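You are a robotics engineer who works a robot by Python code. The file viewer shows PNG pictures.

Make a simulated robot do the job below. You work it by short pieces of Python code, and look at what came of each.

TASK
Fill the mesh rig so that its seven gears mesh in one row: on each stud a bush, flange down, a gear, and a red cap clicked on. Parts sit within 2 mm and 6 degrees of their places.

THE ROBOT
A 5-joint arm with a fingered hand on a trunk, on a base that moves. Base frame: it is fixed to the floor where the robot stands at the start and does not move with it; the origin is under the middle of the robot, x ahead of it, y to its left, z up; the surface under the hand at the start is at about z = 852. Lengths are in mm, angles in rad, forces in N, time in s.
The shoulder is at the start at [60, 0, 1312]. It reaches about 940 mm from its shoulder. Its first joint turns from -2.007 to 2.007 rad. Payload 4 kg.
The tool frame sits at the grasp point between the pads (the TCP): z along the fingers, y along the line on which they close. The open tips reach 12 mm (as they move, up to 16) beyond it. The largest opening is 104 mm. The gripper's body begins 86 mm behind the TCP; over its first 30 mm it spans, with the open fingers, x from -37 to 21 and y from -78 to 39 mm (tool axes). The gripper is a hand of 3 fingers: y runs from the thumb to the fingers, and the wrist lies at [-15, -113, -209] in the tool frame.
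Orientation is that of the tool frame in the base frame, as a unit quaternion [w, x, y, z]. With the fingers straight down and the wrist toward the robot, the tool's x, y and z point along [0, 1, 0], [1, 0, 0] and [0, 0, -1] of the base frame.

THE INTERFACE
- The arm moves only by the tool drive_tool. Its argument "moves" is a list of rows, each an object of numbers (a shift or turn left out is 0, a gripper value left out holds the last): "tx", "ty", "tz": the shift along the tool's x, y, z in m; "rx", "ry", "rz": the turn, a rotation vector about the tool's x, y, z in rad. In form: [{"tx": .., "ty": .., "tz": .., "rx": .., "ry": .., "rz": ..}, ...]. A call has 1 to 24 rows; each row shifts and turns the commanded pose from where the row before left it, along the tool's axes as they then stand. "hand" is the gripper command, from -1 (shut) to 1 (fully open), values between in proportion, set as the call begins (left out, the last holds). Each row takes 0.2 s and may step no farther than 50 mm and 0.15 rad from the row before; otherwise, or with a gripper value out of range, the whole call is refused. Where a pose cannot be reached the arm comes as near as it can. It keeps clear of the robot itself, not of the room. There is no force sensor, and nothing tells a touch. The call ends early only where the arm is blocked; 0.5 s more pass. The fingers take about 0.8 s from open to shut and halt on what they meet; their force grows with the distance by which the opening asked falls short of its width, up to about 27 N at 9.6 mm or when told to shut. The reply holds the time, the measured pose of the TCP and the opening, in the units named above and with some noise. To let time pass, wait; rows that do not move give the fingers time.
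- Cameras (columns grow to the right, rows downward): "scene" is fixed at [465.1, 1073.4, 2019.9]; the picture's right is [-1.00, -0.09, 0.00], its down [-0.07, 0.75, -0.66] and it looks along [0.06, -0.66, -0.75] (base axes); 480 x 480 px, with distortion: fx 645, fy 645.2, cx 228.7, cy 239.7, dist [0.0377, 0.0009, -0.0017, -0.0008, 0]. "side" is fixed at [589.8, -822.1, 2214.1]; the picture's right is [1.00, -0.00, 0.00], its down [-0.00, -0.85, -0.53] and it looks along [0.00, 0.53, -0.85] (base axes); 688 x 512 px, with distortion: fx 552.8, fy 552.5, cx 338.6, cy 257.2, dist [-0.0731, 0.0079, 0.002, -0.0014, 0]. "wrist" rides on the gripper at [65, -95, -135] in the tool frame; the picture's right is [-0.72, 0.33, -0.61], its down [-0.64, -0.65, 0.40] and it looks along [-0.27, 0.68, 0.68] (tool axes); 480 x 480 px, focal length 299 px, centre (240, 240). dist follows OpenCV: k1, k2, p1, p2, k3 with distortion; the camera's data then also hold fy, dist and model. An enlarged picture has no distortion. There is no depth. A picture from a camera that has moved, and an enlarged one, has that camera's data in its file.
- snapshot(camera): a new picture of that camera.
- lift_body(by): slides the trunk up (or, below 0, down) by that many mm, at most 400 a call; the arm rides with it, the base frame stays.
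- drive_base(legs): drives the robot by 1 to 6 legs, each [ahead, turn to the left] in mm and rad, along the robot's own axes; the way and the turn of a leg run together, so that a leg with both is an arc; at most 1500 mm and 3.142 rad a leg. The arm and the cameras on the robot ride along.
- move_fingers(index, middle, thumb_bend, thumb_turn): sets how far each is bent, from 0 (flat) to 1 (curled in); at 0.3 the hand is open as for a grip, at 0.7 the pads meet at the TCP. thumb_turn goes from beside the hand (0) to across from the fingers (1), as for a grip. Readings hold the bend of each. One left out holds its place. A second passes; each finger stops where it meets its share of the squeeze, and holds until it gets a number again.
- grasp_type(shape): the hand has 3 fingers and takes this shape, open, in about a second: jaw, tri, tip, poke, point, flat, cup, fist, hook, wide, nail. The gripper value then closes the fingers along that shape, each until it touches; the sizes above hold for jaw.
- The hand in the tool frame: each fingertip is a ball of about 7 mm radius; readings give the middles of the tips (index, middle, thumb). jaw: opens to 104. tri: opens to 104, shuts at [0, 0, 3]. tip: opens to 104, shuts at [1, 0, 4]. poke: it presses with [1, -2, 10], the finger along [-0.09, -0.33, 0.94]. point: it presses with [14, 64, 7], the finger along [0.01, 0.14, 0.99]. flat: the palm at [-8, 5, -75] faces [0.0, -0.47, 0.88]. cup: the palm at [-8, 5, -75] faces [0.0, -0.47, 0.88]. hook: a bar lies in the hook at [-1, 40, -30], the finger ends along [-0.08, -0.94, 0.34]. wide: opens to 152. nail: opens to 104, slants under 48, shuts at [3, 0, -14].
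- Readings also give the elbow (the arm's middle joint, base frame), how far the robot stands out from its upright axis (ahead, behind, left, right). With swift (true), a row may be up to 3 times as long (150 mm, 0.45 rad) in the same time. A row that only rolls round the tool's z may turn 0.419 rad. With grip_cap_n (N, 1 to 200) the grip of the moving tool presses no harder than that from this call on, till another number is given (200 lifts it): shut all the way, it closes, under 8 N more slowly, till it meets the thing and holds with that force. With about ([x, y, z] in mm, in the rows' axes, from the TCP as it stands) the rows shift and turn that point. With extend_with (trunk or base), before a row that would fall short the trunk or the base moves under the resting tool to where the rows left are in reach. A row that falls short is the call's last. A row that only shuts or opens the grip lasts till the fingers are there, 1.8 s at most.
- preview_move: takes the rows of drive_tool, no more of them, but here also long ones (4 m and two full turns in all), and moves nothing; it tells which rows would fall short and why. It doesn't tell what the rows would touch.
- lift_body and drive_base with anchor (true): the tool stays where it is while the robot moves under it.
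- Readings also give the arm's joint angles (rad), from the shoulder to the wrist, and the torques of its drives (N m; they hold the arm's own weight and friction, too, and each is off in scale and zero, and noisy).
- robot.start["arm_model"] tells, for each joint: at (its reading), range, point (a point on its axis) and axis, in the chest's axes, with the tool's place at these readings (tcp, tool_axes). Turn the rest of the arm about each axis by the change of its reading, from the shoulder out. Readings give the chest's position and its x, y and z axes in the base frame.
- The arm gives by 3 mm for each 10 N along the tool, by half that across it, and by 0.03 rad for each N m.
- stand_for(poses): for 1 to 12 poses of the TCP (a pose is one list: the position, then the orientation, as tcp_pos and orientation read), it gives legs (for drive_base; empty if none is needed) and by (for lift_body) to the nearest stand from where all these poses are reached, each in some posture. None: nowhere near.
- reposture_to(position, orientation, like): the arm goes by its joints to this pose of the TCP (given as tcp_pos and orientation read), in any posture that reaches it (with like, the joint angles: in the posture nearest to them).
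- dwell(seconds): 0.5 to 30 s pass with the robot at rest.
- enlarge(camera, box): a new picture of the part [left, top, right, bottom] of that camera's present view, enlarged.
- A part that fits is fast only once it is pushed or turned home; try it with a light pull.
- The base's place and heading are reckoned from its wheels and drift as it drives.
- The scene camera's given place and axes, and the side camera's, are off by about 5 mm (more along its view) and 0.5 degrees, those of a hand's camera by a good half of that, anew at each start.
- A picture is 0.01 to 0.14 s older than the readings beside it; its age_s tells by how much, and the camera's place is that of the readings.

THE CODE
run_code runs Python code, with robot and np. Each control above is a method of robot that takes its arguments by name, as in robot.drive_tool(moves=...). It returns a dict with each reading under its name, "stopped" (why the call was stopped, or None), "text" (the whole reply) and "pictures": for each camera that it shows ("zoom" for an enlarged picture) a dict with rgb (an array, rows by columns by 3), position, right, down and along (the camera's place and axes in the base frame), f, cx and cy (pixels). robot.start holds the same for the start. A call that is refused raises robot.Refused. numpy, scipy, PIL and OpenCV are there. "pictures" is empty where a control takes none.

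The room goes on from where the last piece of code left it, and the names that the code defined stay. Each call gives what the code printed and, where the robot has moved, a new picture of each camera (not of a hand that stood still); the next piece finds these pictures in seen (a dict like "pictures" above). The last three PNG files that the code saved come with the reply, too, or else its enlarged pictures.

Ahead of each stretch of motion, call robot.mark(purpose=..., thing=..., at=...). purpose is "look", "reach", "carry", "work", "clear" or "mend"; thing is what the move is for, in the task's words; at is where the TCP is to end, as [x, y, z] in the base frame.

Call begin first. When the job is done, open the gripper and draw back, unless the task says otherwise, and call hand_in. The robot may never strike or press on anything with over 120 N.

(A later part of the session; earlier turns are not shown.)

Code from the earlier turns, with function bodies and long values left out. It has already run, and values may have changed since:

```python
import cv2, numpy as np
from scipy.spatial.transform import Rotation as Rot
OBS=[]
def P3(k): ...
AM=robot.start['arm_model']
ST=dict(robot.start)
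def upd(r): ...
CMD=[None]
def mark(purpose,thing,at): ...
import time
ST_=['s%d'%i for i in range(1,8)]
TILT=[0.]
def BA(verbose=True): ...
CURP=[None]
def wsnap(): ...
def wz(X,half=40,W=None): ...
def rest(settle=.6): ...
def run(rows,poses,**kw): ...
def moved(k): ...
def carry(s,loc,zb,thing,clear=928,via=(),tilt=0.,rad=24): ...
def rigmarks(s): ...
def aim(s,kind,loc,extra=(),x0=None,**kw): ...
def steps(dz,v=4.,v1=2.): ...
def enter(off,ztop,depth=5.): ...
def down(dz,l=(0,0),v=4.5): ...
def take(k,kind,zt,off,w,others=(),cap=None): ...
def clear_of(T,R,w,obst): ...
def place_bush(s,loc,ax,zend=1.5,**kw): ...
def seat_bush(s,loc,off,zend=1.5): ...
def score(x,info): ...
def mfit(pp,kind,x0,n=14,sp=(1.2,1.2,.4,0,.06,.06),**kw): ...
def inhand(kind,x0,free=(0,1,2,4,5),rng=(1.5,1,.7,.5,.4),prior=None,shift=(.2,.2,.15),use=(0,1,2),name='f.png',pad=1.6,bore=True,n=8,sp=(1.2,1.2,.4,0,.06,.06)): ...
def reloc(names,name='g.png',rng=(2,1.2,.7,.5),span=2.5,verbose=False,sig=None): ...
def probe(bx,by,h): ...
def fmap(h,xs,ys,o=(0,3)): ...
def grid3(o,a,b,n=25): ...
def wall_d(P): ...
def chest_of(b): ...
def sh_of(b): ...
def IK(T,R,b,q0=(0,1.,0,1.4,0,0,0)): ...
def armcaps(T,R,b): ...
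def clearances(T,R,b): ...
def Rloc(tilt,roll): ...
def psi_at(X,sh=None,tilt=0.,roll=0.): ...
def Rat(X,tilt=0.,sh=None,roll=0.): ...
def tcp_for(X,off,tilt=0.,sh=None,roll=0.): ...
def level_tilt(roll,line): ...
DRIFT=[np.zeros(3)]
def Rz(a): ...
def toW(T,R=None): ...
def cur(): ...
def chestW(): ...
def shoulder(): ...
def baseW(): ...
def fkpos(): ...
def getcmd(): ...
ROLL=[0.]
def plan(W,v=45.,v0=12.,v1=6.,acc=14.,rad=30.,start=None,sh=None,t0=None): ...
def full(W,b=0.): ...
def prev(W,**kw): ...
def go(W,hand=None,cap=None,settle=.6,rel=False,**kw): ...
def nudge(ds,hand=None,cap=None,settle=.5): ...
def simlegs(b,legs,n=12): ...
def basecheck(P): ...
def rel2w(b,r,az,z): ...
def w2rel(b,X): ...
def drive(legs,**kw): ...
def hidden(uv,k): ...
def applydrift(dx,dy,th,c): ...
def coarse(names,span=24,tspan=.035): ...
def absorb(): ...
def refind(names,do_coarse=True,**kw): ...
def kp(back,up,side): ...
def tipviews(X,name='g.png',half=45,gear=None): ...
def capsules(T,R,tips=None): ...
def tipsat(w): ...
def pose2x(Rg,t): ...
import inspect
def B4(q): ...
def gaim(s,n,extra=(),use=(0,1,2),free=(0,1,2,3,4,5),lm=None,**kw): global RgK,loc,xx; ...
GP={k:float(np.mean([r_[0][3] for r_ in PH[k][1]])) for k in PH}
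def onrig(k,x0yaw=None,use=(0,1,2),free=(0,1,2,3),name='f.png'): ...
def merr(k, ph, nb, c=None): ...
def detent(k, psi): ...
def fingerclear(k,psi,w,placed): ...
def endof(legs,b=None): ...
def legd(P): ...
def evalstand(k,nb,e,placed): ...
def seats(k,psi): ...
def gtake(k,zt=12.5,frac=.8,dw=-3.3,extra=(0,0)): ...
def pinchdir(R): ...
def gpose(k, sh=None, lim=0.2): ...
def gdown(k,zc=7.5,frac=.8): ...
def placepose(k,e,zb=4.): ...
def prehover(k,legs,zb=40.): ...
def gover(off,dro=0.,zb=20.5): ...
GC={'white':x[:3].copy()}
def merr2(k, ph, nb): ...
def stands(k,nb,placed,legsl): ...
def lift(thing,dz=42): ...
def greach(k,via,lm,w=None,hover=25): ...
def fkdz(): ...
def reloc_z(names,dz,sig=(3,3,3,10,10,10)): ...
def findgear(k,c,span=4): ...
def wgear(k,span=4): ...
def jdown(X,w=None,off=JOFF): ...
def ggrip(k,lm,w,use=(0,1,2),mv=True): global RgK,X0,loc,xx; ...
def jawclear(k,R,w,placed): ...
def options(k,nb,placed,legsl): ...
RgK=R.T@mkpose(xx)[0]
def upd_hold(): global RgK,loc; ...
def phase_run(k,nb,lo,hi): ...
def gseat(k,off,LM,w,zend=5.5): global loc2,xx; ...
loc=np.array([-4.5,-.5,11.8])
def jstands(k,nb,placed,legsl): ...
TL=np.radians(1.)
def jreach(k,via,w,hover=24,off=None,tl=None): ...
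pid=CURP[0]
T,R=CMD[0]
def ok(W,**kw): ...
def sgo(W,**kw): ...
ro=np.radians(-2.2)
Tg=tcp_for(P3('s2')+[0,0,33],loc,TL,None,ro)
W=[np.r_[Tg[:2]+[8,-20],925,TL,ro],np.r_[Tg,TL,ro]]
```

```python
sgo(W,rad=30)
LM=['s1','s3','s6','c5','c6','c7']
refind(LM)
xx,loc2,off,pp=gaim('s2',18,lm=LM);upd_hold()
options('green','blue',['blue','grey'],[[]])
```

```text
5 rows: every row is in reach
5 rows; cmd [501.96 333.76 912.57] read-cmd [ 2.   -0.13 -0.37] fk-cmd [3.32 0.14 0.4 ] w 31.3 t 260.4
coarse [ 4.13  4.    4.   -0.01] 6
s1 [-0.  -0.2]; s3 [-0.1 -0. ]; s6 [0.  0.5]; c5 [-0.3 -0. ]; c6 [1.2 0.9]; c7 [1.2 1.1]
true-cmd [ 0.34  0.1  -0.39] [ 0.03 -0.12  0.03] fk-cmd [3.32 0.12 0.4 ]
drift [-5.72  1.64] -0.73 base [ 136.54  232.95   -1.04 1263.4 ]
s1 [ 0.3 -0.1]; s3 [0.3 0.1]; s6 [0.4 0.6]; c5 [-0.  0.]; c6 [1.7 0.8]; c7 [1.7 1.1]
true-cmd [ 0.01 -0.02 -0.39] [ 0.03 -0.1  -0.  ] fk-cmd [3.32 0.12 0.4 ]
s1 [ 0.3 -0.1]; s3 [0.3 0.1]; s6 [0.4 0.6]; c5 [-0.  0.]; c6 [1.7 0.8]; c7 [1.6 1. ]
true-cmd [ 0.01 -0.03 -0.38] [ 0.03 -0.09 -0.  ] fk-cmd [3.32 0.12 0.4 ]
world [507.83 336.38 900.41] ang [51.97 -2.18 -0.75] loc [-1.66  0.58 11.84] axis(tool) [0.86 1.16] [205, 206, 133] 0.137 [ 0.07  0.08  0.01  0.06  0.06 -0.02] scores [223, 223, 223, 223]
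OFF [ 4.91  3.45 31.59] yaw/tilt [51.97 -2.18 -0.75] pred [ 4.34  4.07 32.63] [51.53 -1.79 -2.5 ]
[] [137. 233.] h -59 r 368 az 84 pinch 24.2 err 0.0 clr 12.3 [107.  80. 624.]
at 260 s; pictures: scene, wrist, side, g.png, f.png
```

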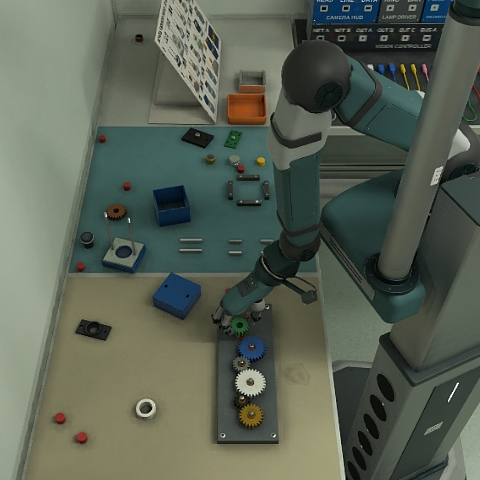

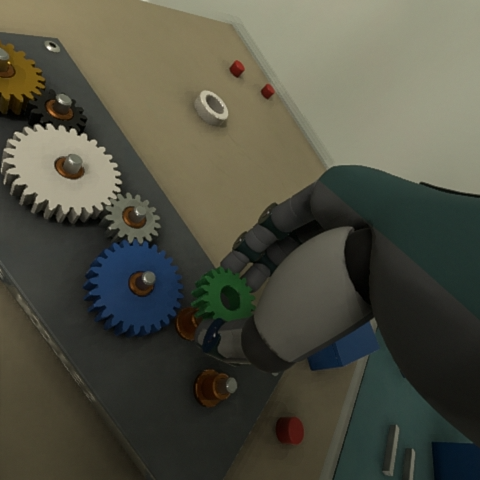

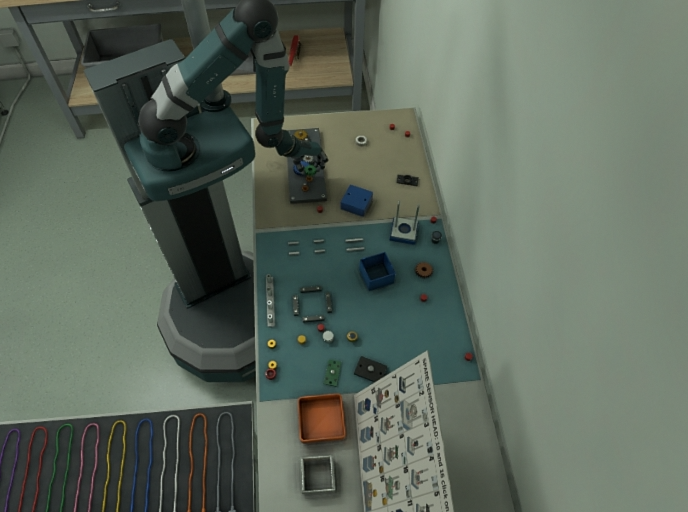

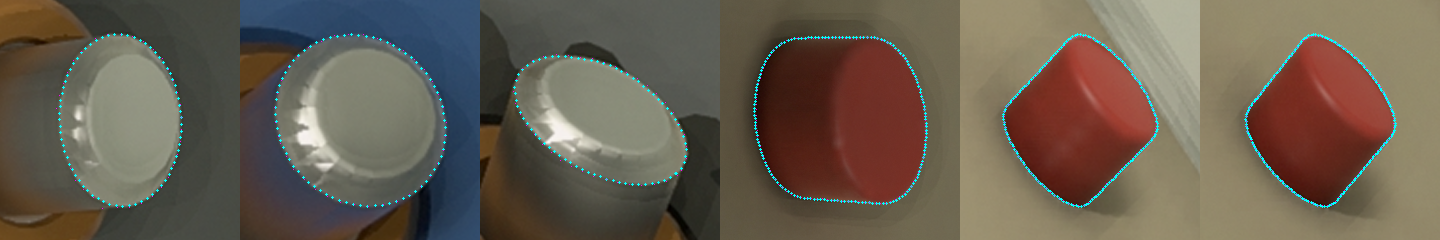

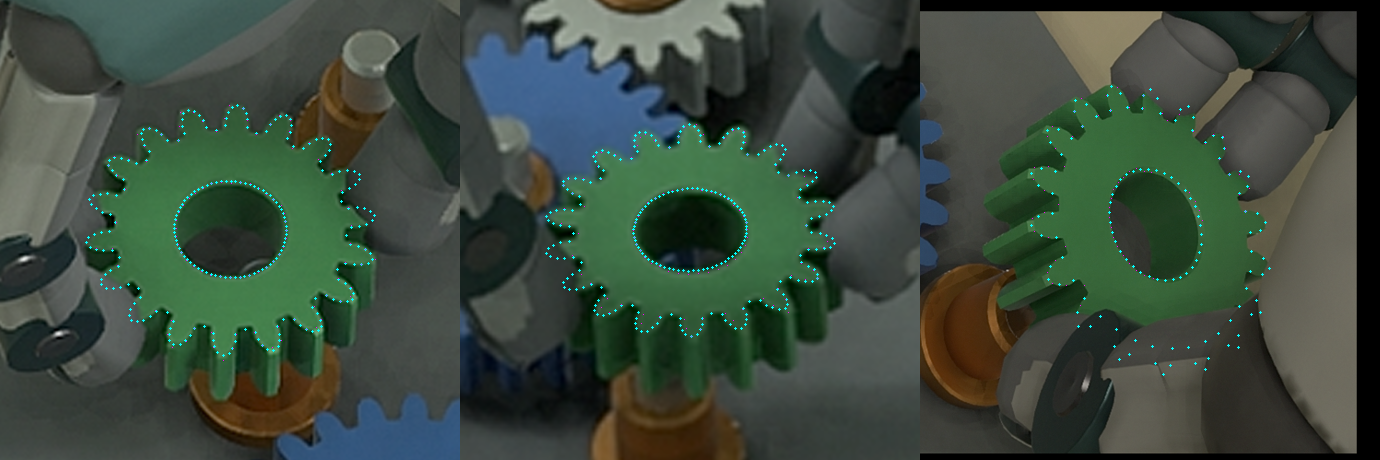

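```python
gover(off)
xx,loc2,off,pp=gaim('s2',18,lm=LM);upd_hold()
print('err',merr2('green',xx[3],'blue'))
if np.hypot(*off[:2])<2.5 and off[2]>18 and abs(merr2('green',xx[3],'blue'))<.7:
    gseat('green',off,LM,43,5.5)
    print('mesh',merr2('green',GP['green'],'blue'))
```

```text
5 rows; cmd [501.39 334.41 901.48] fk-cmd [ 1.05 -0.11  0.57] w 31.3 torq [-0.55, -14.54, 0.82, -0.78] t 261.6
s1 [ 1.5 -0. ] BAD; s3 [1.8 0. ]; s6 [2.3 0.3]; c5 [1.  0.2]; c6 [ 3.3 -0.3]; c7 [3.6 0.1]
true-cmd [-1.54  0.06 -0.04] [ 0.05 -0.1  -0.15] fk-cmd [ 1.05 -0.11  0.57]
world [501.22 333.04 889.73] ang [51.88 -2.   -0.59] loc [-1.57  0.48 11.77] axis(tool) [0.61 1.21] [211, 213, 135] 0.127 [ 0.01  0.02 -0.02  0.05  0.03 -0.03] scores [234, 234, 234, 234]
OFF [-1.7   0.1  20.91] yaw/tilt [51.88 -2.   -0.59] pred [-1.57  0.07 20.85] [51.93 -2.21 -0.74]
err 0.017849624553406124
6 rows; cmd [502.75 334.32 892.57] fk-cmd [ 0.4  -0.61  0.86] w 31.3 torq [-0.37, -14.48, 1.17, -0.72] t 263.1
s1 [1.  0.5] BAD; s3 [1.6 0.2]; s6 [2.2 0.2]; c5 [0.3 1.1]; c6 [ 1.8 -1.3] BAD; c7 [ 2.4 -0.8]
true-cmd [-1.63 -0.22  0.53] [ 0.03 -0.15 -0.21] fk-cmd [ 0.4  -0.61  0.86]
world [502.55 332.78 881.52] ang [51.85 -2.27 -0.66] loc [-1.49  0.57 11.63] axis(tool) [0.83 1.28] [205, 207, 134] 0.133 [ 0.04  0.03  0.09 -0.04  0.01  0.03] scores [226, 226, 226, 226]
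OFF [-0.38 -0.18 12.72] yaw/tilt [51.85 -2.27 -0.66] pred [-0.43 -0.29 12.58] [51.83 -2.04 -0.63]
3 rows; cmd [502.75 334.32 885.34] fk-cmd [ 1.01 -1.13  0.53] w 31.3 torq [-1.05, -14.14, 2.25, -0.81] t 264.2
grip w 41.6 [0.54, 0.54, 0.54, 1.0] [[5.8, 27.6, 3.5], [-11.1, 28.6, 3.7], [-0.1, -30.1, 2.7]] t 265.1 None
s1 [-0.  0.] BAD; s3 [2.2 0.9]; s6 [2.9 1.3]; c5 [1.1 1.3]; c6 [3.9 0.3]; c7 [4.4 0.9]
true-cmd [-1.94 -0.78  0.09] [ 0.05 -0.18 -0.19] fk-cmd [ 0.39 -1.48  0.62]
world [502.55 332.6  872.39] ang [51.14 -0.38 -0.26] loc [-1.22  0.99 13.1 ] axis(tool) [-1.08  0.84] [244, 242, 153] 0.173 [ 0.09 -0.01  0.13 -0.   -0.01 -0.  ] scores [241, 241, 241, 241]
green on s2 [-0.37 -0.39  3.59] [51.14 -0.38 -0.26]
mesh -0.23427511534838516
at 265 s; pictures: scene, wrist, side, g.png, f.png
```

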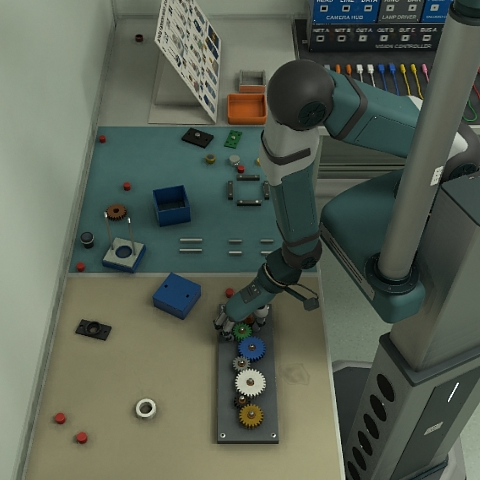

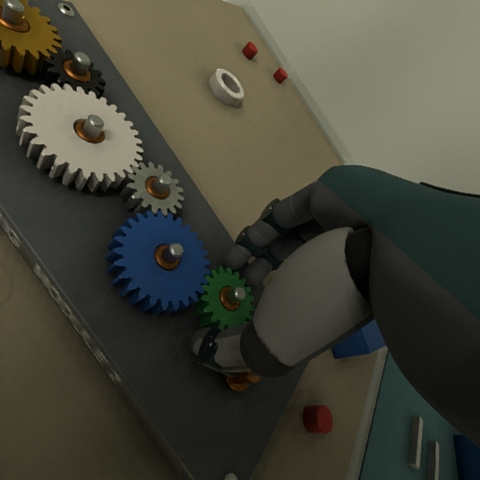

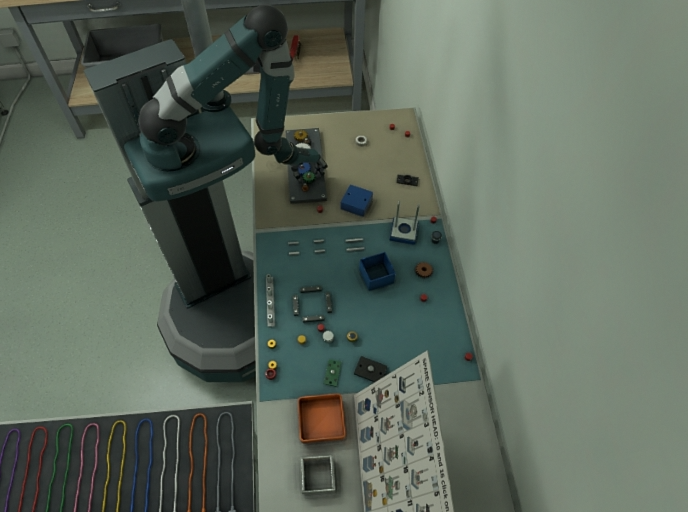

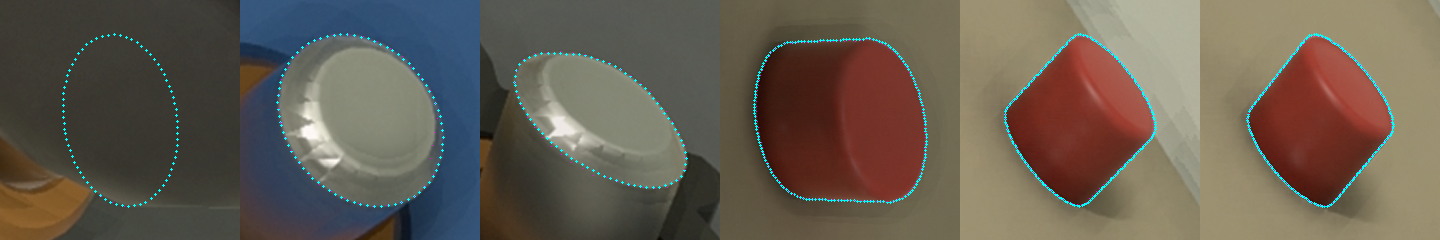

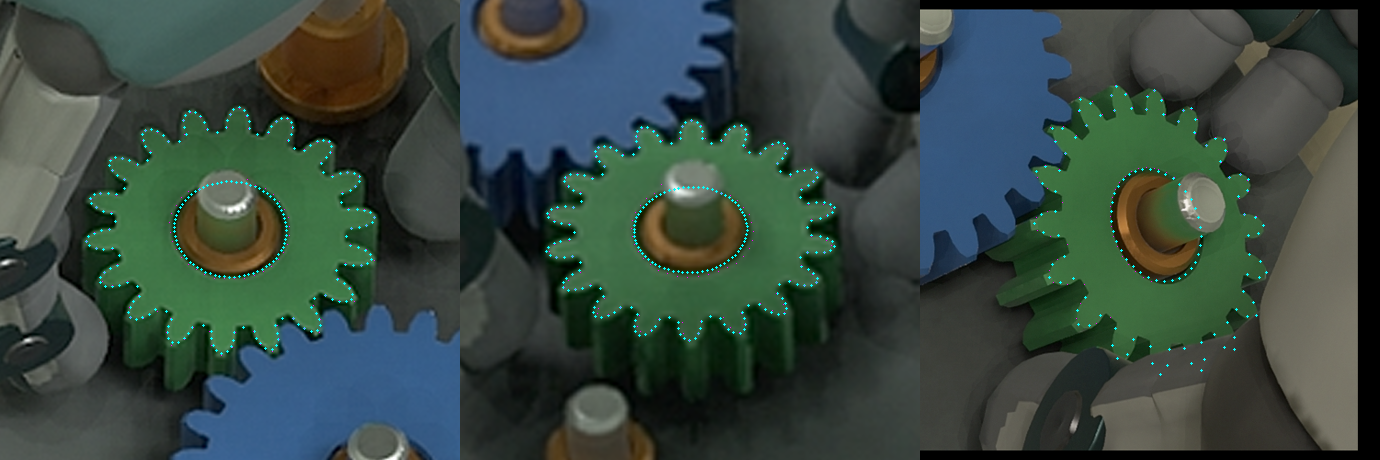

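```python
JOFF=np.array([-.5,.6,11.5]);loc=np.array([-1.5,.6,11.8])
jstands('brown','green',['green','blue'],[[]]+[[[t,0]] for t in range(20,-141,-20) if t])
def rlim(z,chest=None):
    dz=(baseW()[3] if chest is None else chest)-(z+209.);return (np.sqrt(max(272**2-dz**2,0))+115,np.sqrt(695**2-dz**2)+115)
print([(z,np.round(rlim(z))) for z in (864,885,900,915,930)])
```

```text
[] [137. 233.] -59 r 697 r1 342 az 79 pinch [-16.3  16.8] err 0.71 clr 2.0 [107.  80. 624.]
[[20, 0]] [147. 216.] -59 r 683 r1 339 az 82 pinch [-15.2  20.1] err 1.57 clr 0.0 [107.  72. 606.]
[[-20, 0]] [126. 250.] -59 r 712 r1 347 az 75 pinch [-17.4  13.6] err -0.13 clr 3.8 [ 97.  81. 626.]
[[-40, 0]] [116. 267.] -59 r 727 r1 353 az 72 pinch [-18.5  10.5] err -0.95 clr 5.6 [ 89.  82. 627.]
[[-60, 0]] [106. 285.] -59 r 742 r1 359 az 69 pinch [-19.5   7.5] err -1.75 clr 7.3 [ 81.  82. 629.]
[[-80, 0]] [ 96. 302.] -59 r 757 r1 367 az 66 pinch [-20.4   4.6] err -2.51 clr 8.9 [ 74.  83. 630.]
[[-100, 0]] [ 86. 319.] -59 r 772 r1 375 az 64 pinch [-21.4   1.9] err 3.05 clr 10.5 [ 68.  84. 632.]
[[-120, 0]] [ 75. 336.] -59 r 788 r1 385 az 61 pinch [-22.3  -0.7] err 2.36 clr 11.9 [ 63.  84. 633.]
[[-140, 0]] [ 65. 353.] -59 r 804 r1 395 az 58 pinch [-23.1  -3.2] err 1.71 clr 13.3 [ 59.  85. 635.]
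[(864, array([309., 783.])), (885, array([328., 789.])), (900, array([339., 793.])), (915, array([349., 796.])), (930, array([357., 799.]))]
at 265 s; pictures: none, as the robot has not moved
```

```python
T,R=rest(0)
H=tcp_for(P3('brown'),JOFF,TL,None,0.)+[0,0,24]
mark('clear','green gear',T+[0,0,30]);sgo([T+[0,0,30]],v0=8,v1=14,settle=0.)
mark('reach','brown gear',H-[0,0,24])
W=[np.r_[T[:2]+[25,-20],928,TL,ROLL[0]],np.r_[680,70,938,TL,0],np.r_[800,5,932,TL,0],np.r_[H+[-6,0,18],TL,0],np.r_[H,TL,0]]
# gaps of the hand and its camera to the two posts along the path
def postgap(W,w=60):
    rows,poses=plan(full(W),rad=60)[:2];g=[]
    for Tq,Rq_ in [(p_[0],p_[1]) for p_ in poses]:
        pts=[(np.array([65,-95,-135.]),25),(np.array([25,-100,-165.]),15),(np.array([0,w/2+10,0.]),14),(np.array([0,w/2+20,-40.]),22),(np.array([0,-w/2-10,0.]),12),(np.array([0,-55,-50.]),18),(np.array([-8,-50,-100.]),32),(np.array([-8,15,-95.]),30),(np.array([-12,-85,-165.]),38)]
        d=99
        for q,r_ in pts:
            X=Tq+Rq_@q
            for c in ((766,142),(820,131)): d=min(d,np.hypot(np.hypot(X[0]-c[0],X[1]-c[1]),max(X[2]-996,0))-r_-3)
        g.append(round(d))
    return g
print(postgap(W))
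sgo(W,hand=60,v0=14,rad=60)
refind(['brown','c2','c3','c1'])
T,R=rest(0);print('gear in tool',R.T@(P3('brown')-T),ST['fingertips'],fkdz())
```

```text
2 rows: every row is in reach
2 rows; cmd [500.81 333.54 915.44] read-cmd [ 1.14  0.16 -1.24] fk-cmd [ 2.05 -0.81 -0.44] w 41.9 t 266.0
Traceback (most recent call last):
  File "code159", line 17, in <module>
    print(postgap(W))
          ~~~~~~~^^^
  File "code159", line 8, in postgap
    rows,poses=plan(full(W),rad=60)[:2];g=[]
               ~~~~^^^^^^^^^^^^^^^^
TypeError: cannot unpack non-iterable NoneType object
at 266 s; pictures: scene, wrist, side
```

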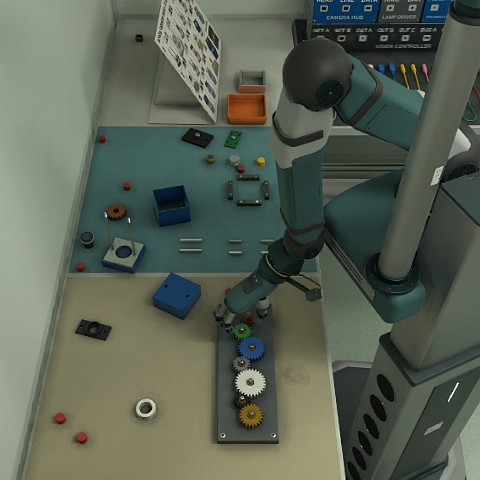

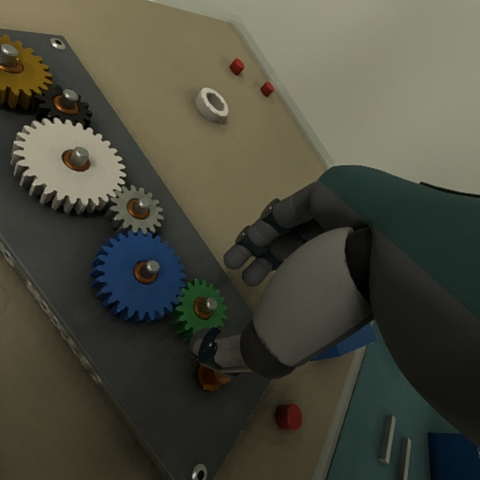

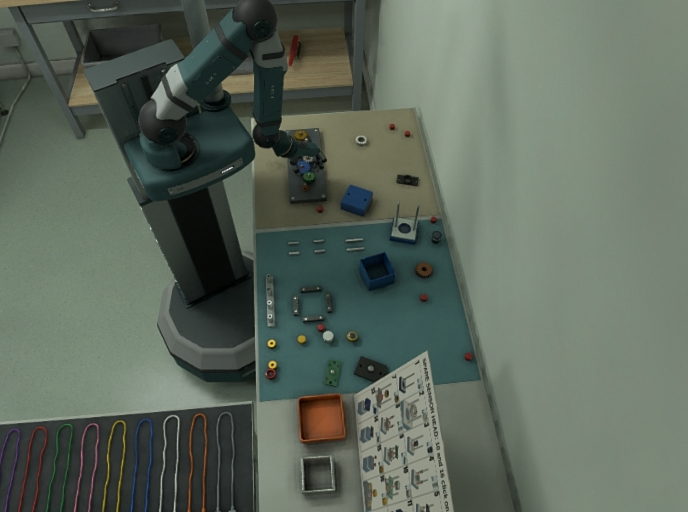

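```python
def handballs(w): return [(np.array([65,-95,-135.]),25),(np.array([25,-100,-165.]),15),(np.array([-2,w/2+10,0.]),18),(np.array([-2,w/2+20,-40.]),22),(np.array([0,-w/2-10,0.]),12),(np.array([0,-55,-50.]),18),(np.array([-8,-50,-100.]),32),(np.array([-8,15,-95.]),30),(np.array([-12,-85,-165.]),38)]
def postgap1(Tq,Rq_,w):
    d=999
    for q,r_ in handballs(w):
        X=Tq+Rq_@q
        for c in ((766,142),(820,131)): d=min(d,np.hypot(np.hypot(X[0]-c[0],X[1]-c[1]),max(X[2]-996,0))-r_-3)
    return d
def postgap(W,w=60,sh=None,start=None):
    P_=[np.r_[CMD[0][0],TILT[0],ROLL[0]] if start is None else start]+[np.r_[q,TILT[0],ROLL[0]][:5] if len(q)==3 else np.array(q) for q in W];g=[]
    for a,b_ in zip(P_[:-1],P_[1:]):
        g.append(round(min(postgap1(q[:3],Rat(q[:3],q[3],sh,q[4]),w) for q in np.linspace(a,b_,12))))
    return g
g=postgap(W);print(g)
assert min(g)>18
sgo(W,hand=60,v0=14,rad=60)
refind(['brown','c2','c3','c1'])
T,R=rest(0);print('gear in tool',R.T@(P3('brown')-T),ST['fingertips'],fkdz())
```

```text
[244, 51, 65, 40, 30]
14 rows: every row is in reach
14 rows; cmd [840.5    0.28 887.95] read-cmd [ 0.   -2.61  0.85] fk-cmd [ 1.6  -2.13  0.65] w 59.0 t 269.2
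coarse [  0.29  -4.   -14.     0.  ] 2
brown [ 2.2 -2.7] BAD; c2 [0. 0.] BAD
true-cmd [0. 0. 0.] [0. 0. 0.] fk-cmd [ 1.6  -2.13  0.65]
gear in tool [14.06  0.09 35.49] [[6.1, 36.7, 4.5], [-11.1, 37.5, 4.0], [0.1, -38.0, 2.7]] 0.6529619151940551
at 269 s; pictures: scene, wrist, side, g.png
```

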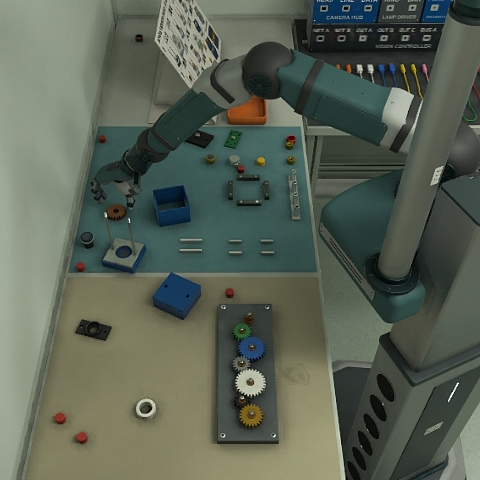

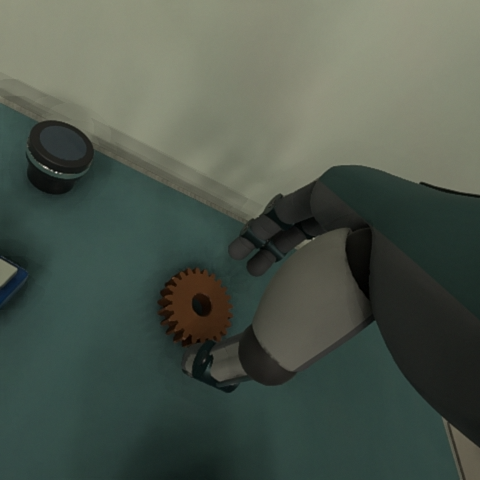

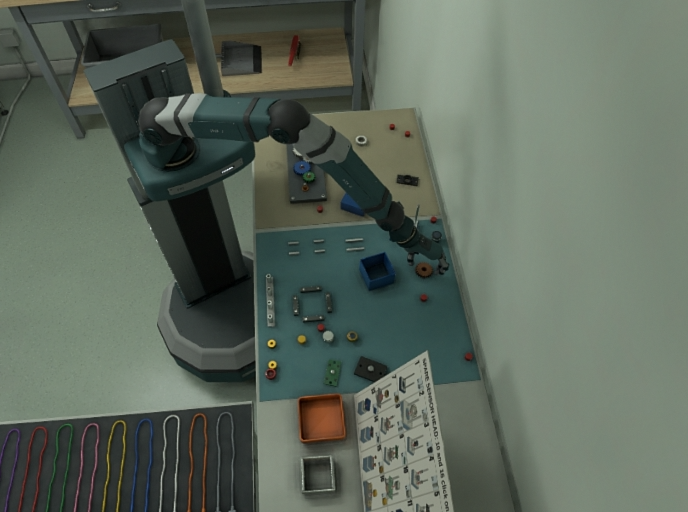

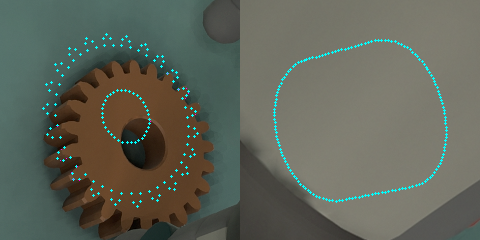

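```python
DRIFT[0]=np.array([-5.72,1.64,np.radians(-.73)]);CURP[0]=None;getcmd();print(CMD[0][0])
x=wgear('brown',8)
d=P3('brown')-x[:3];applydrift(d[0],d[1],0.,CMD[0][0]);print(DRIFT,CMD[0][0])
reloc(['brown'])
T,R=rest(0);print('gear in tool',R.T@(P3('brown')-T))
tipviews(P3('brown')+[0,0,20],half=50)
```

```text
[840.22   0.17 887.94]
wrist sees brown [0.41 3.97 0.  ] 0.07423791164088231
[array([-6.13, -2.33, -0.01])] [839.81  -3.8  887.94]
brown [0. 0.]
true-cmd [-0.   -0.01  0.  ] [-0. -0.  0.] fk-cmd [ 1.88 -2.03  0.66]
gear in tool [ 3.61 -0.31 35.48]
at 269 s; pictures: scene, wrist, side, a.png, g.png
```

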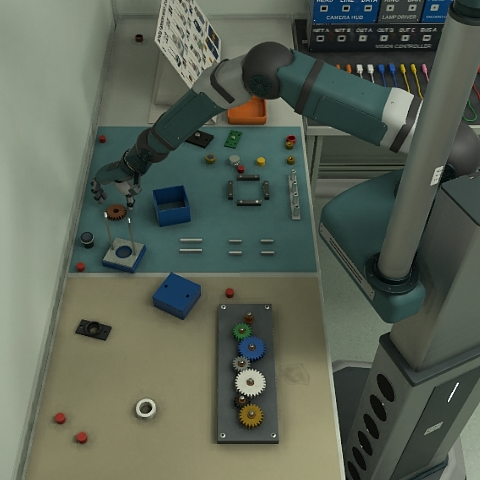

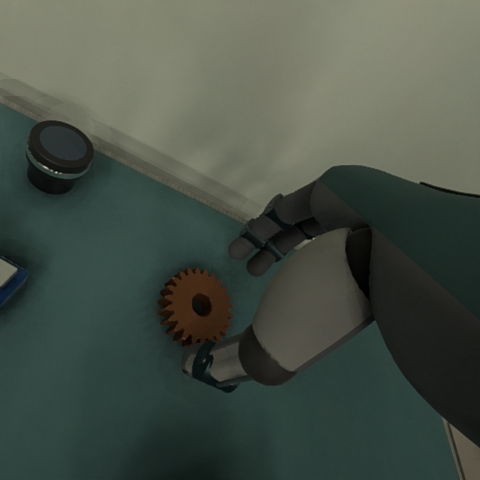

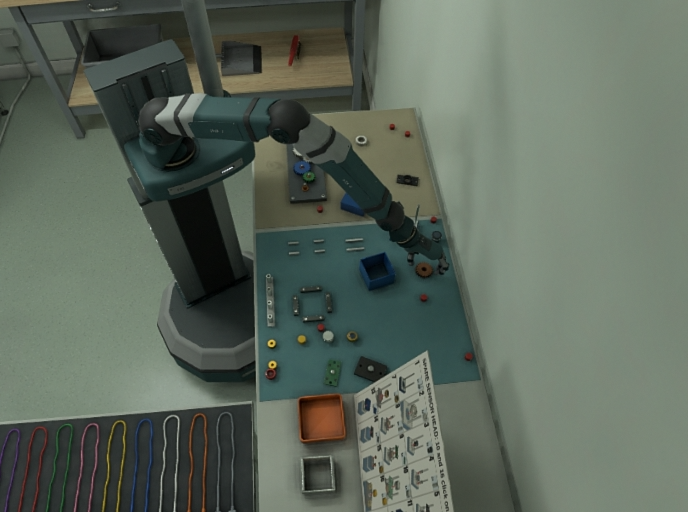

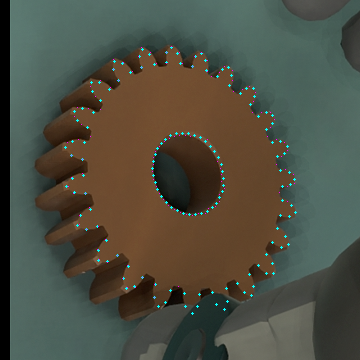

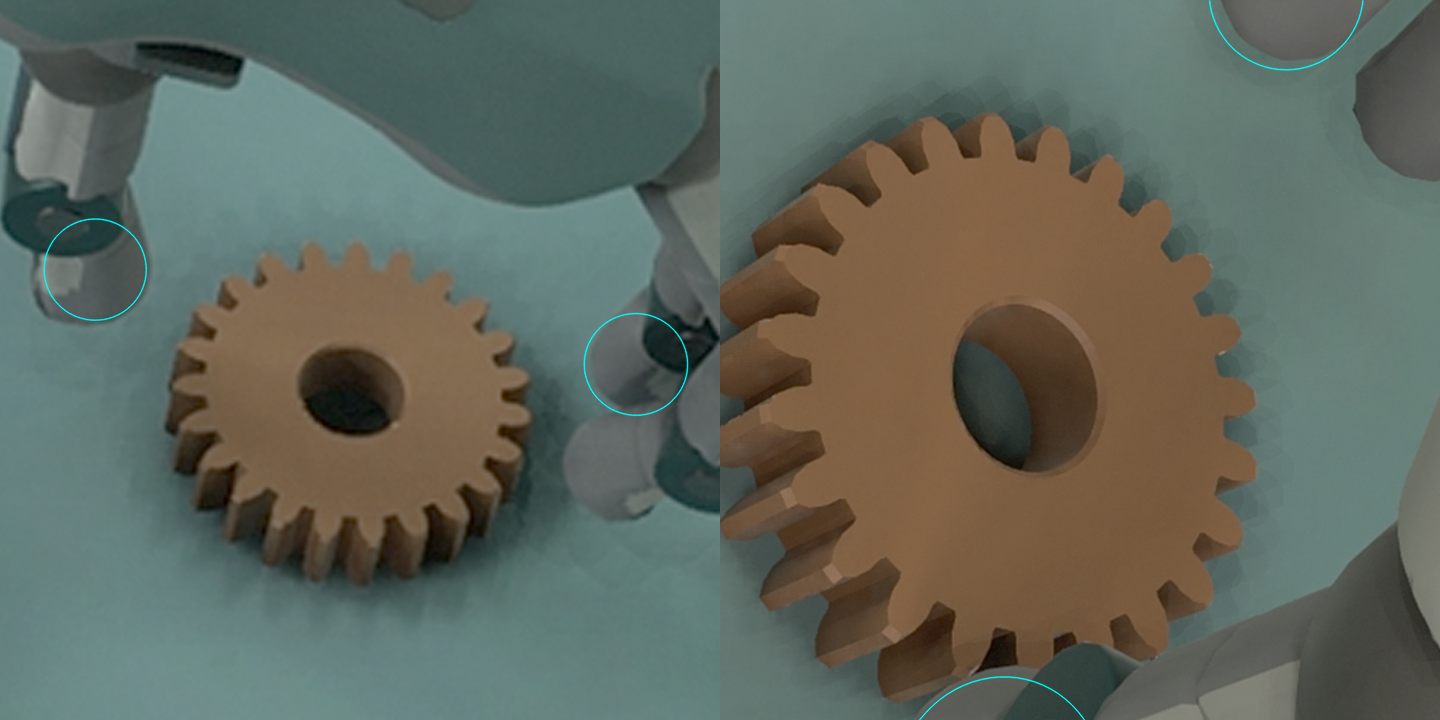

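```python
G=jdown(P3('brown'),off=np.array([.5,.6,11.5]))
reloc(['brown']);T,R=rest(0);e=R.T@(P3('brown')-T);print('gear in tool',e,fkdz())
if -2<e[0]<1.8 and abs(e[1]-.6)<2:
    ggrip('brown',[],35.5)
    options('brown','green',['green','blue'],[[],[[-20,0]],[[-40,0]],[[-30,-.15]],[[-40,-.2]],[[-40,-.3]]])
```

```text
move [  0.41   3.13 -23.99]
5 rows; cmd [840.22  -0.68 863.95] fk-cmd [1.59 0.19 0.95] w 59.0 torq [-1.48, -22.22, -5.02, -0.66] t 270.5
brown [ 0.6 -3.1]
true-cmd [ 0.13  1.96 -1.24] [ 0.09  0.18 -0.08] fk-cmd [1.59 0.19 0.95]
gear in tool [-1.6   1.06 10.22] 0.9528618901141499
grip w 39.4 [0.55, 0.54, 0.55, 1.0] [[6.4, 27.7, 4.2], [-11.2, 29.0, 4.1], [-0.2, -27.4, 2.8]] t 271.6 None

true-cmd [0. 0. 0.] [0. 0. 0.] fk-cmd [1.21 0.42 0.67]
world [839.83  -0.48 852.3 ] ang [-7.26  0.15 -1.08] loc [ 0.08 -0.63 11.64] axis(tool) [-0.44  0.  ] [222, 259, 15] 0.195 [ 0.02  0.04  0.03 -0.01  0.02  0.  ] scores [165, 165, 165, 165]
moved by [-1.26  0.08 -0.2 ] -12.685192187118295 [ 0.15 -1.08]
[] [136. 229.] h -59 r 345 az 79 pinch 17.1 err 1.94 clr 3.7 [110.  81. 620.]
[[-20, 0]] [126. 246.] h -59 r 350 az 76 pinch 13.9 err 0.66 clr 5.6 [101.  82. 622.]
[[-40, 0]] [116. 263.] h -59 r 355 az 73 pinch 10.8 err -0.58 clr 7.4 [ 92.  82. 623.]
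[[-30, -0.15]] [123. 256.] h -68 r 359 az 83 pinch 12.6 err 0.13 clr 6.3 [ 94.  77. 624.]
[[-40, -0.2]] [119. 265.] h -71 r 363 az 84 pinch 11.1 err -0.47 clr 7.2 [ 89.  75. 626.]
[[-40, -0.3]] [121. 266.] h -77 r 367 az 90 pinch 11.2 err -0.46 clr 7.2 [ 87.  66. 627.]
at 272 s; pictures: scene, wrist, side, g.png, f.png
```

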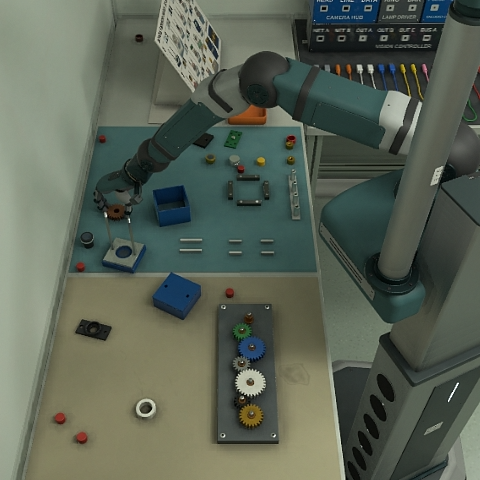

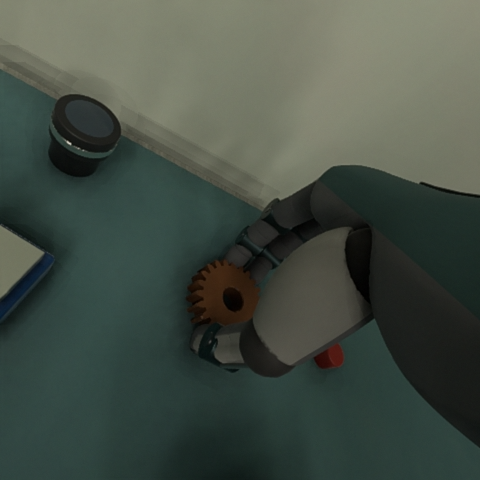

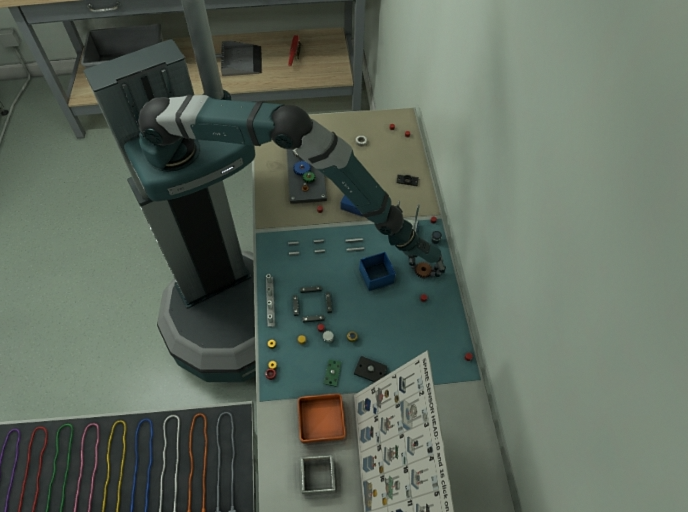

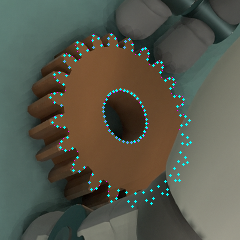

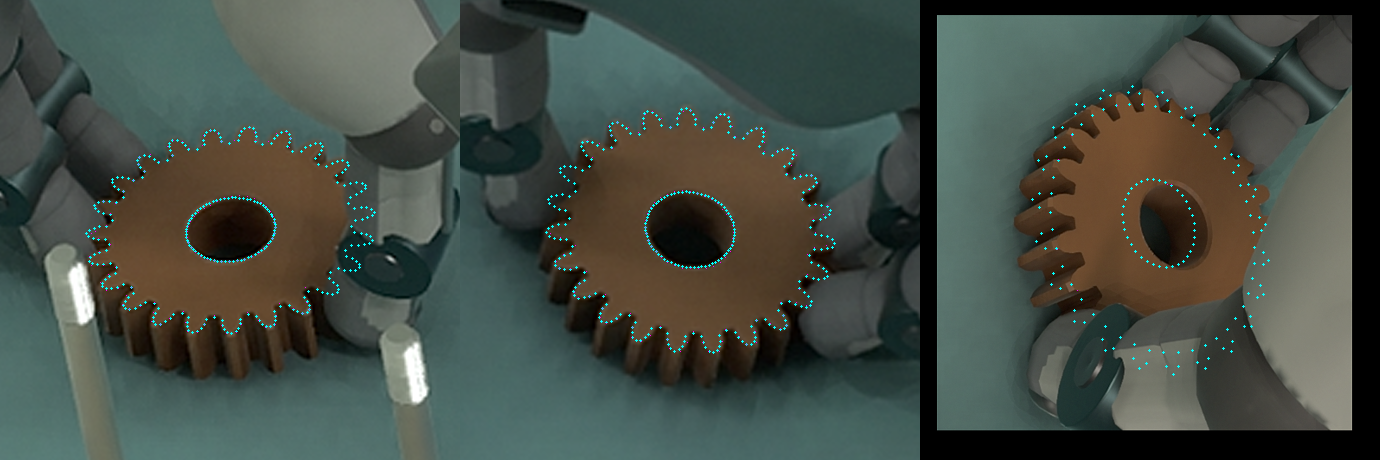

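```python
loc=np.array([-2.,.3,11.3]);T,R=rest(0)
Hp,Tg=prehover('brown',[[-32,-.15]],38.)
W=[T+[-2,0,45],np.r_[790,2,938],np.r_[680,70,940],np.r_[Hp[:2]+[25,-50],926],Hp]
print(Hp,postgap(W,40))
mark('carry','brown gear',Tg-[0,0,34])
sgo(W,v0=8,rad=55)
LM=['s1','s2','s3','s6','c5','c6','c7']
refind(LM)
T,R=rest(0)
xx,loc2,ax,pp=inhand(23,pose2x(R@RgK,T+R@loc),free=(0,1,2,3,4,5),sp=(1,1,.6,.04,.03,.03),n=10);upd_hold()
x=onrig('green',use=(0,2),name='a.png');GP['green']=x[3];GC['green']=x[:3].copy()
options('brown','green',['green','blue'],[[[-25,-.15]],[[-32,-.15]],[[-39,-.15]]])
```

```text
[494.72 321.36 918.08] [25, 43, 71, 64, 223]
15 rows: would fall short: row 12, 13 (row 12: the arm would meet the robot's body; short by 39.0 mm and 0.087 rad; the last pose is in reach with the trunk moved by 100.0 mm; with extend_with the robot looks for a place from which the rows are in reach)
Traceback (most recent call last):
  File "code163", line 6, in <module>
    sgo(W,v0=8,rad=55)
    ~~~^^^^^^^^^^^^^^^
  File "code155", line 12, in sgo
    if not ok(W,**k2): raise RuntimeError('not in reach')
                       ^^^^^^^^^^^^^^^^^^^^^^^^^^^^^^^^^^
RuntimeError: not in reach
at 272 s; pictures: scene, wrist, side
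```

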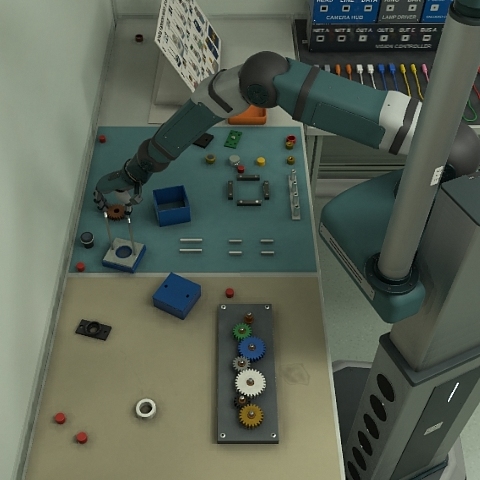

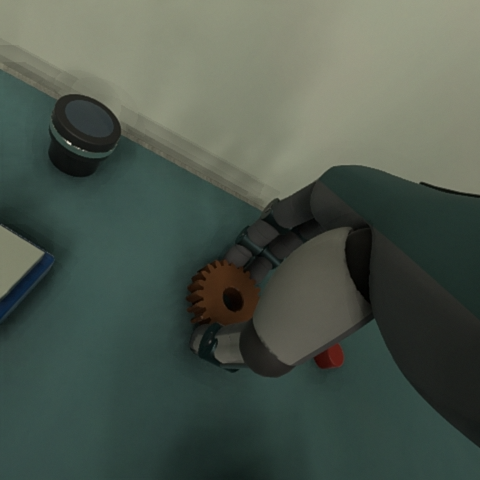

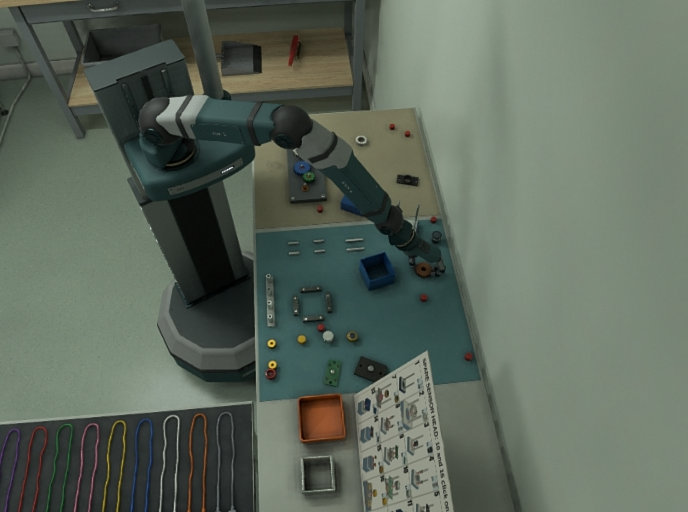

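```python
def endok(r_,az,z,tl=TL,ro=0.):
    b=baseW();X=rel2w(b,r_,np.radians(az),z);R1=Rat(X,tl,None,ro);T0,R0=CMD[0]
    d=R0.T@(X-T0)/1000;rv=Rot.from_matrix(R0.T@R1).as_rotvec()
    t=robot.preview_move(moves=[dict(tx=d[0],ty=d[1],tz=d[2],rx=rv[0],ry=rv[1],rz=rv[2])])['text'];return t
print(endok(360,83,918)[:400]);print(endok(420,83,918)[:400])
```

```text
would fall short: row 1 (row 1: the arm can't take that pose from this posture; short by 378.0 mm and 0.541 rad; the last pose is in reach with the trunk moved by 100.0 mm; with extend_with the robot looks for a place from which the rows are in reach)
fingertips at the last pose, as now bent (base frame): [[522.0, 347.0, 914.0], [529.0, 331.0, 914.0], [472.0, 320.0, 914.0]]
would fall short: row 1 (row 1: the arm can't take that pose from this posture; short by 340.0 mm and 0.506 rad; another posture of the arm reaches the last pose; with extend_with the robot looks for a place from which the rows are in reach)
fingertips at the last pose, as now bent (base frame): [[576.0, 372.0, 914.0], [584.0, 356.0, 914.0], [527.0, 345.0, 914.0]]
at 272 s; pictures: scene, wrist, side
```

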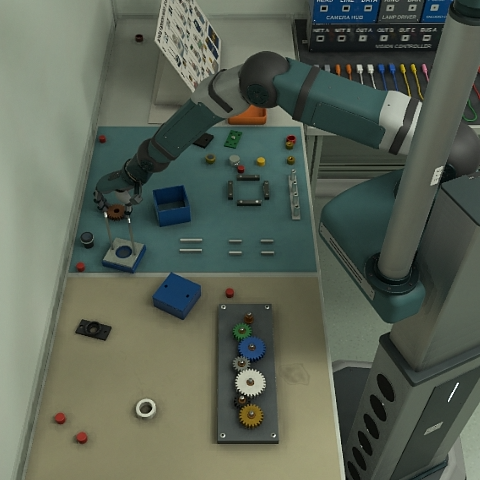

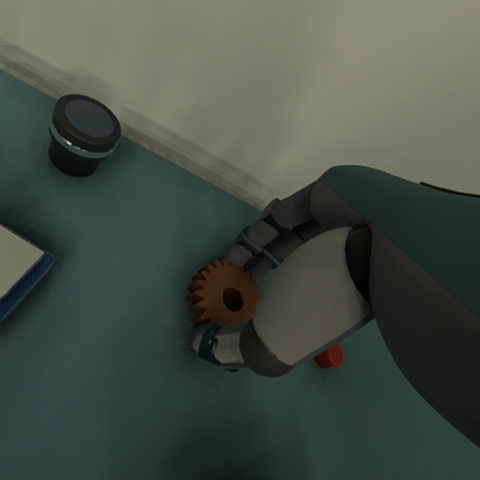

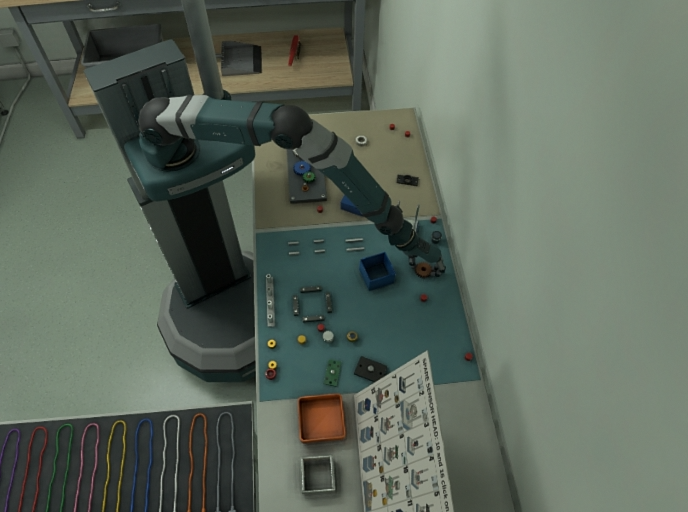

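```python
def feas(r_,az,z,tl=TL,ro=0.):
    t=endok(r_,az,z,tl,ro);return ('another posture' in t) or ('every row is in reach' in t)
def rmin(az,z,tl=TL):
    lo,hi=300,420
    for _ in range(5):
        m=(lo+hi)/2
        if feas(m,az,z,tl): hi=m
        else: lo=m
    return round(hi)
for az in (-40,-20,0,30,55,65,75,85,95,105):
    print(az,[rmin(az,z) for z in (920,885)])
print(ST['time_s'])
```

```text
-40 [352, 326]
-20 [352, 326]
0 [352, 326]
30 [349, 326]
55 [349, 349]
65 [386, 386]
75 [375, 375]
85 [364, 364]
95 [364, 364]
105 [371, 371]
271.6
at 272 s; pictures: scene, wrist, side
```

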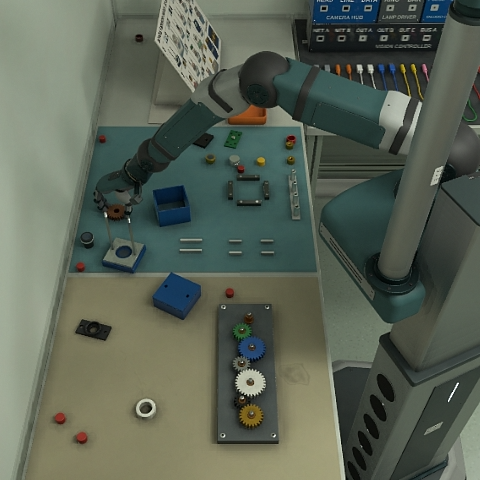

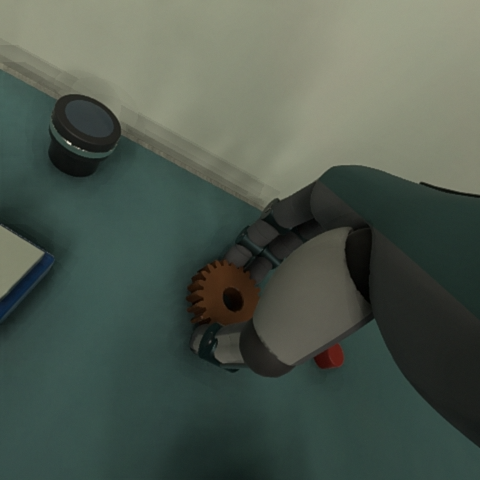

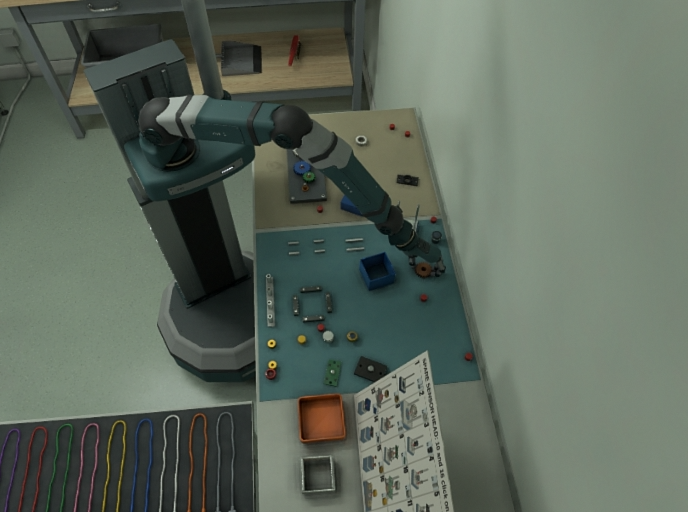

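```python
from scipy.optimize import least_squares
def stand_from_sh(sx,sy,h): h=np.radians(h);return np.r_[sx-59.9*np.cos(h),sy-59.9*np.sin(h),h,baseW()[3]]
for sx,sy in [(125,300),(125,315),(125,330),(125,345),(120,420)]:
    e=stand_from_sh(sx,sy,-10);sh=sh_of(e);T1,R1,x1=placepose('brown',e)
    G=tcp_for(P3('c3'),np.array([-1.5,1.5,12.]),TL,sh,0.);Rg=Rat(G,TL,sh,0.)
    print(sx,sy,'brown err',round(merr2('brown',x1[3],'green'),2),'r',round(w2rel(e,T1)[0]),'| c3 r',round(w2rel(e,G)[0]),'psi',round(np.degrees(pinchdir(Rg)),1),'posts',round(postgap1(G,Rg,32),1),clearances(G,Rg,e))
    print('   ',[(s,round(w2rel(e,P3(s))[0]),round(np.degrees(w2rel(e,P3(s))[1]))) for s in ST_+['c5','c6','c7','c2']])
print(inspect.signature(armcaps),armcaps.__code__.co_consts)
```

```text
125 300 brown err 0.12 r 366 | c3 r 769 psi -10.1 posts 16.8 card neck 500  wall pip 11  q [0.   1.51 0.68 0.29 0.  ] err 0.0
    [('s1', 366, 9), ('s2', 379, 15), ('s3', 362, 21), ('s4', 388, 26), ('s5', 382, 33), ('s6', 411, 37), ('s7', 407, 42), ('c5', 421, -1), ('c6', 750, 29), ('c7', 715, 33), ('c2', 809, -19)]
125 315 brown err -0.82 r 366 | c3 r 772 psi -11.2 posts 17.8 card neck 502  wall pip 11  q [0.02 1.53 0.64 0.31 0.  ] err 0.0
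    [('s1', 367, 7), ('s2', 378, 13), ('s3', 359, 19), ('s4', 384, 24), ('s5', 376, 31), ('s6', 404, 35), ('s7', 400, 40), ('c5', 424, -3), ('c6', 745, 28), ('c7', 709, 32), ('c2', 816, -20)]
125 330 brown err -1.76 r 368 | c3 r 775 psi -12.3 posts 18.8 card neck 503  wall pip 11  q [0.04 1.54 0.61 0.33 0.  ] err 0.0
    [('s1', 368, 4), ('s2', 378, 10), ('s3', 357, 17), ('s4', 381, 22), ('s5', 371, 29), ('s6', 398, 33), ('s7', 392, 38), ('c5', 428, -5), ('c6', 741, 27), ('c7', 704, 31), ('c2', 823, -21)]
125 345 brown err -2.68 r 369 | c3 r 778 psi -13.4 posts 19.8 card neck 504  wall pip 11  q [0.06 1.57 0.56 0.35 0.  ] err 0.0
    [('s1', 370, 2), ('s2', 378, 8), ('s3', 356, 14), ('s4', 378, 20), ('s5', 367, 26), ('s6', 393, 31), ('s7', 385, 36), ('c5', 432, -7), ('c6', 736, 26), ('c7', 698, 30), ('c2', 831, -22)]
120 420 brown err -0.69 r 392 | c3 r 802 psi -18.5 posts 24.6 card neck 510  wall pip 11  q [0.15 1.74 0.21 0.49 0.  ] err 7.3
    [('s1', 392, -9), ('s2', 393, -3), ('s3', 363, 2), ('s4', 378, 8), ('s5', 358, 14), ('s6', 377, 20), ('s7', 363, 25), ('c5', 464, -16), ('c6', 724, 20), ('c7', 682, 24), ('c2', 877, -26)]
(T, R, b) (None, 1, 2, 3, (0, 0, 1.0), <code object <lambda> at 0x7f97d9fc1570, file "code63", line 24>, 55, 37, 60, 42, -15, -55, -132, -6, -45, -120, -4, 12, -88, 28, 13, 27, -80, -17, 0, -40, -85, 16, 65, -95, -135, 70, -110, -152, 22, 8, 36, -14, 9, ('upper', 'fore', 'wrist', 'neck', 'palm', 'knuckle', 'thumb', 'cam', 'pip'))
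at 272 s; pictures: none, as the robot has not moved
```

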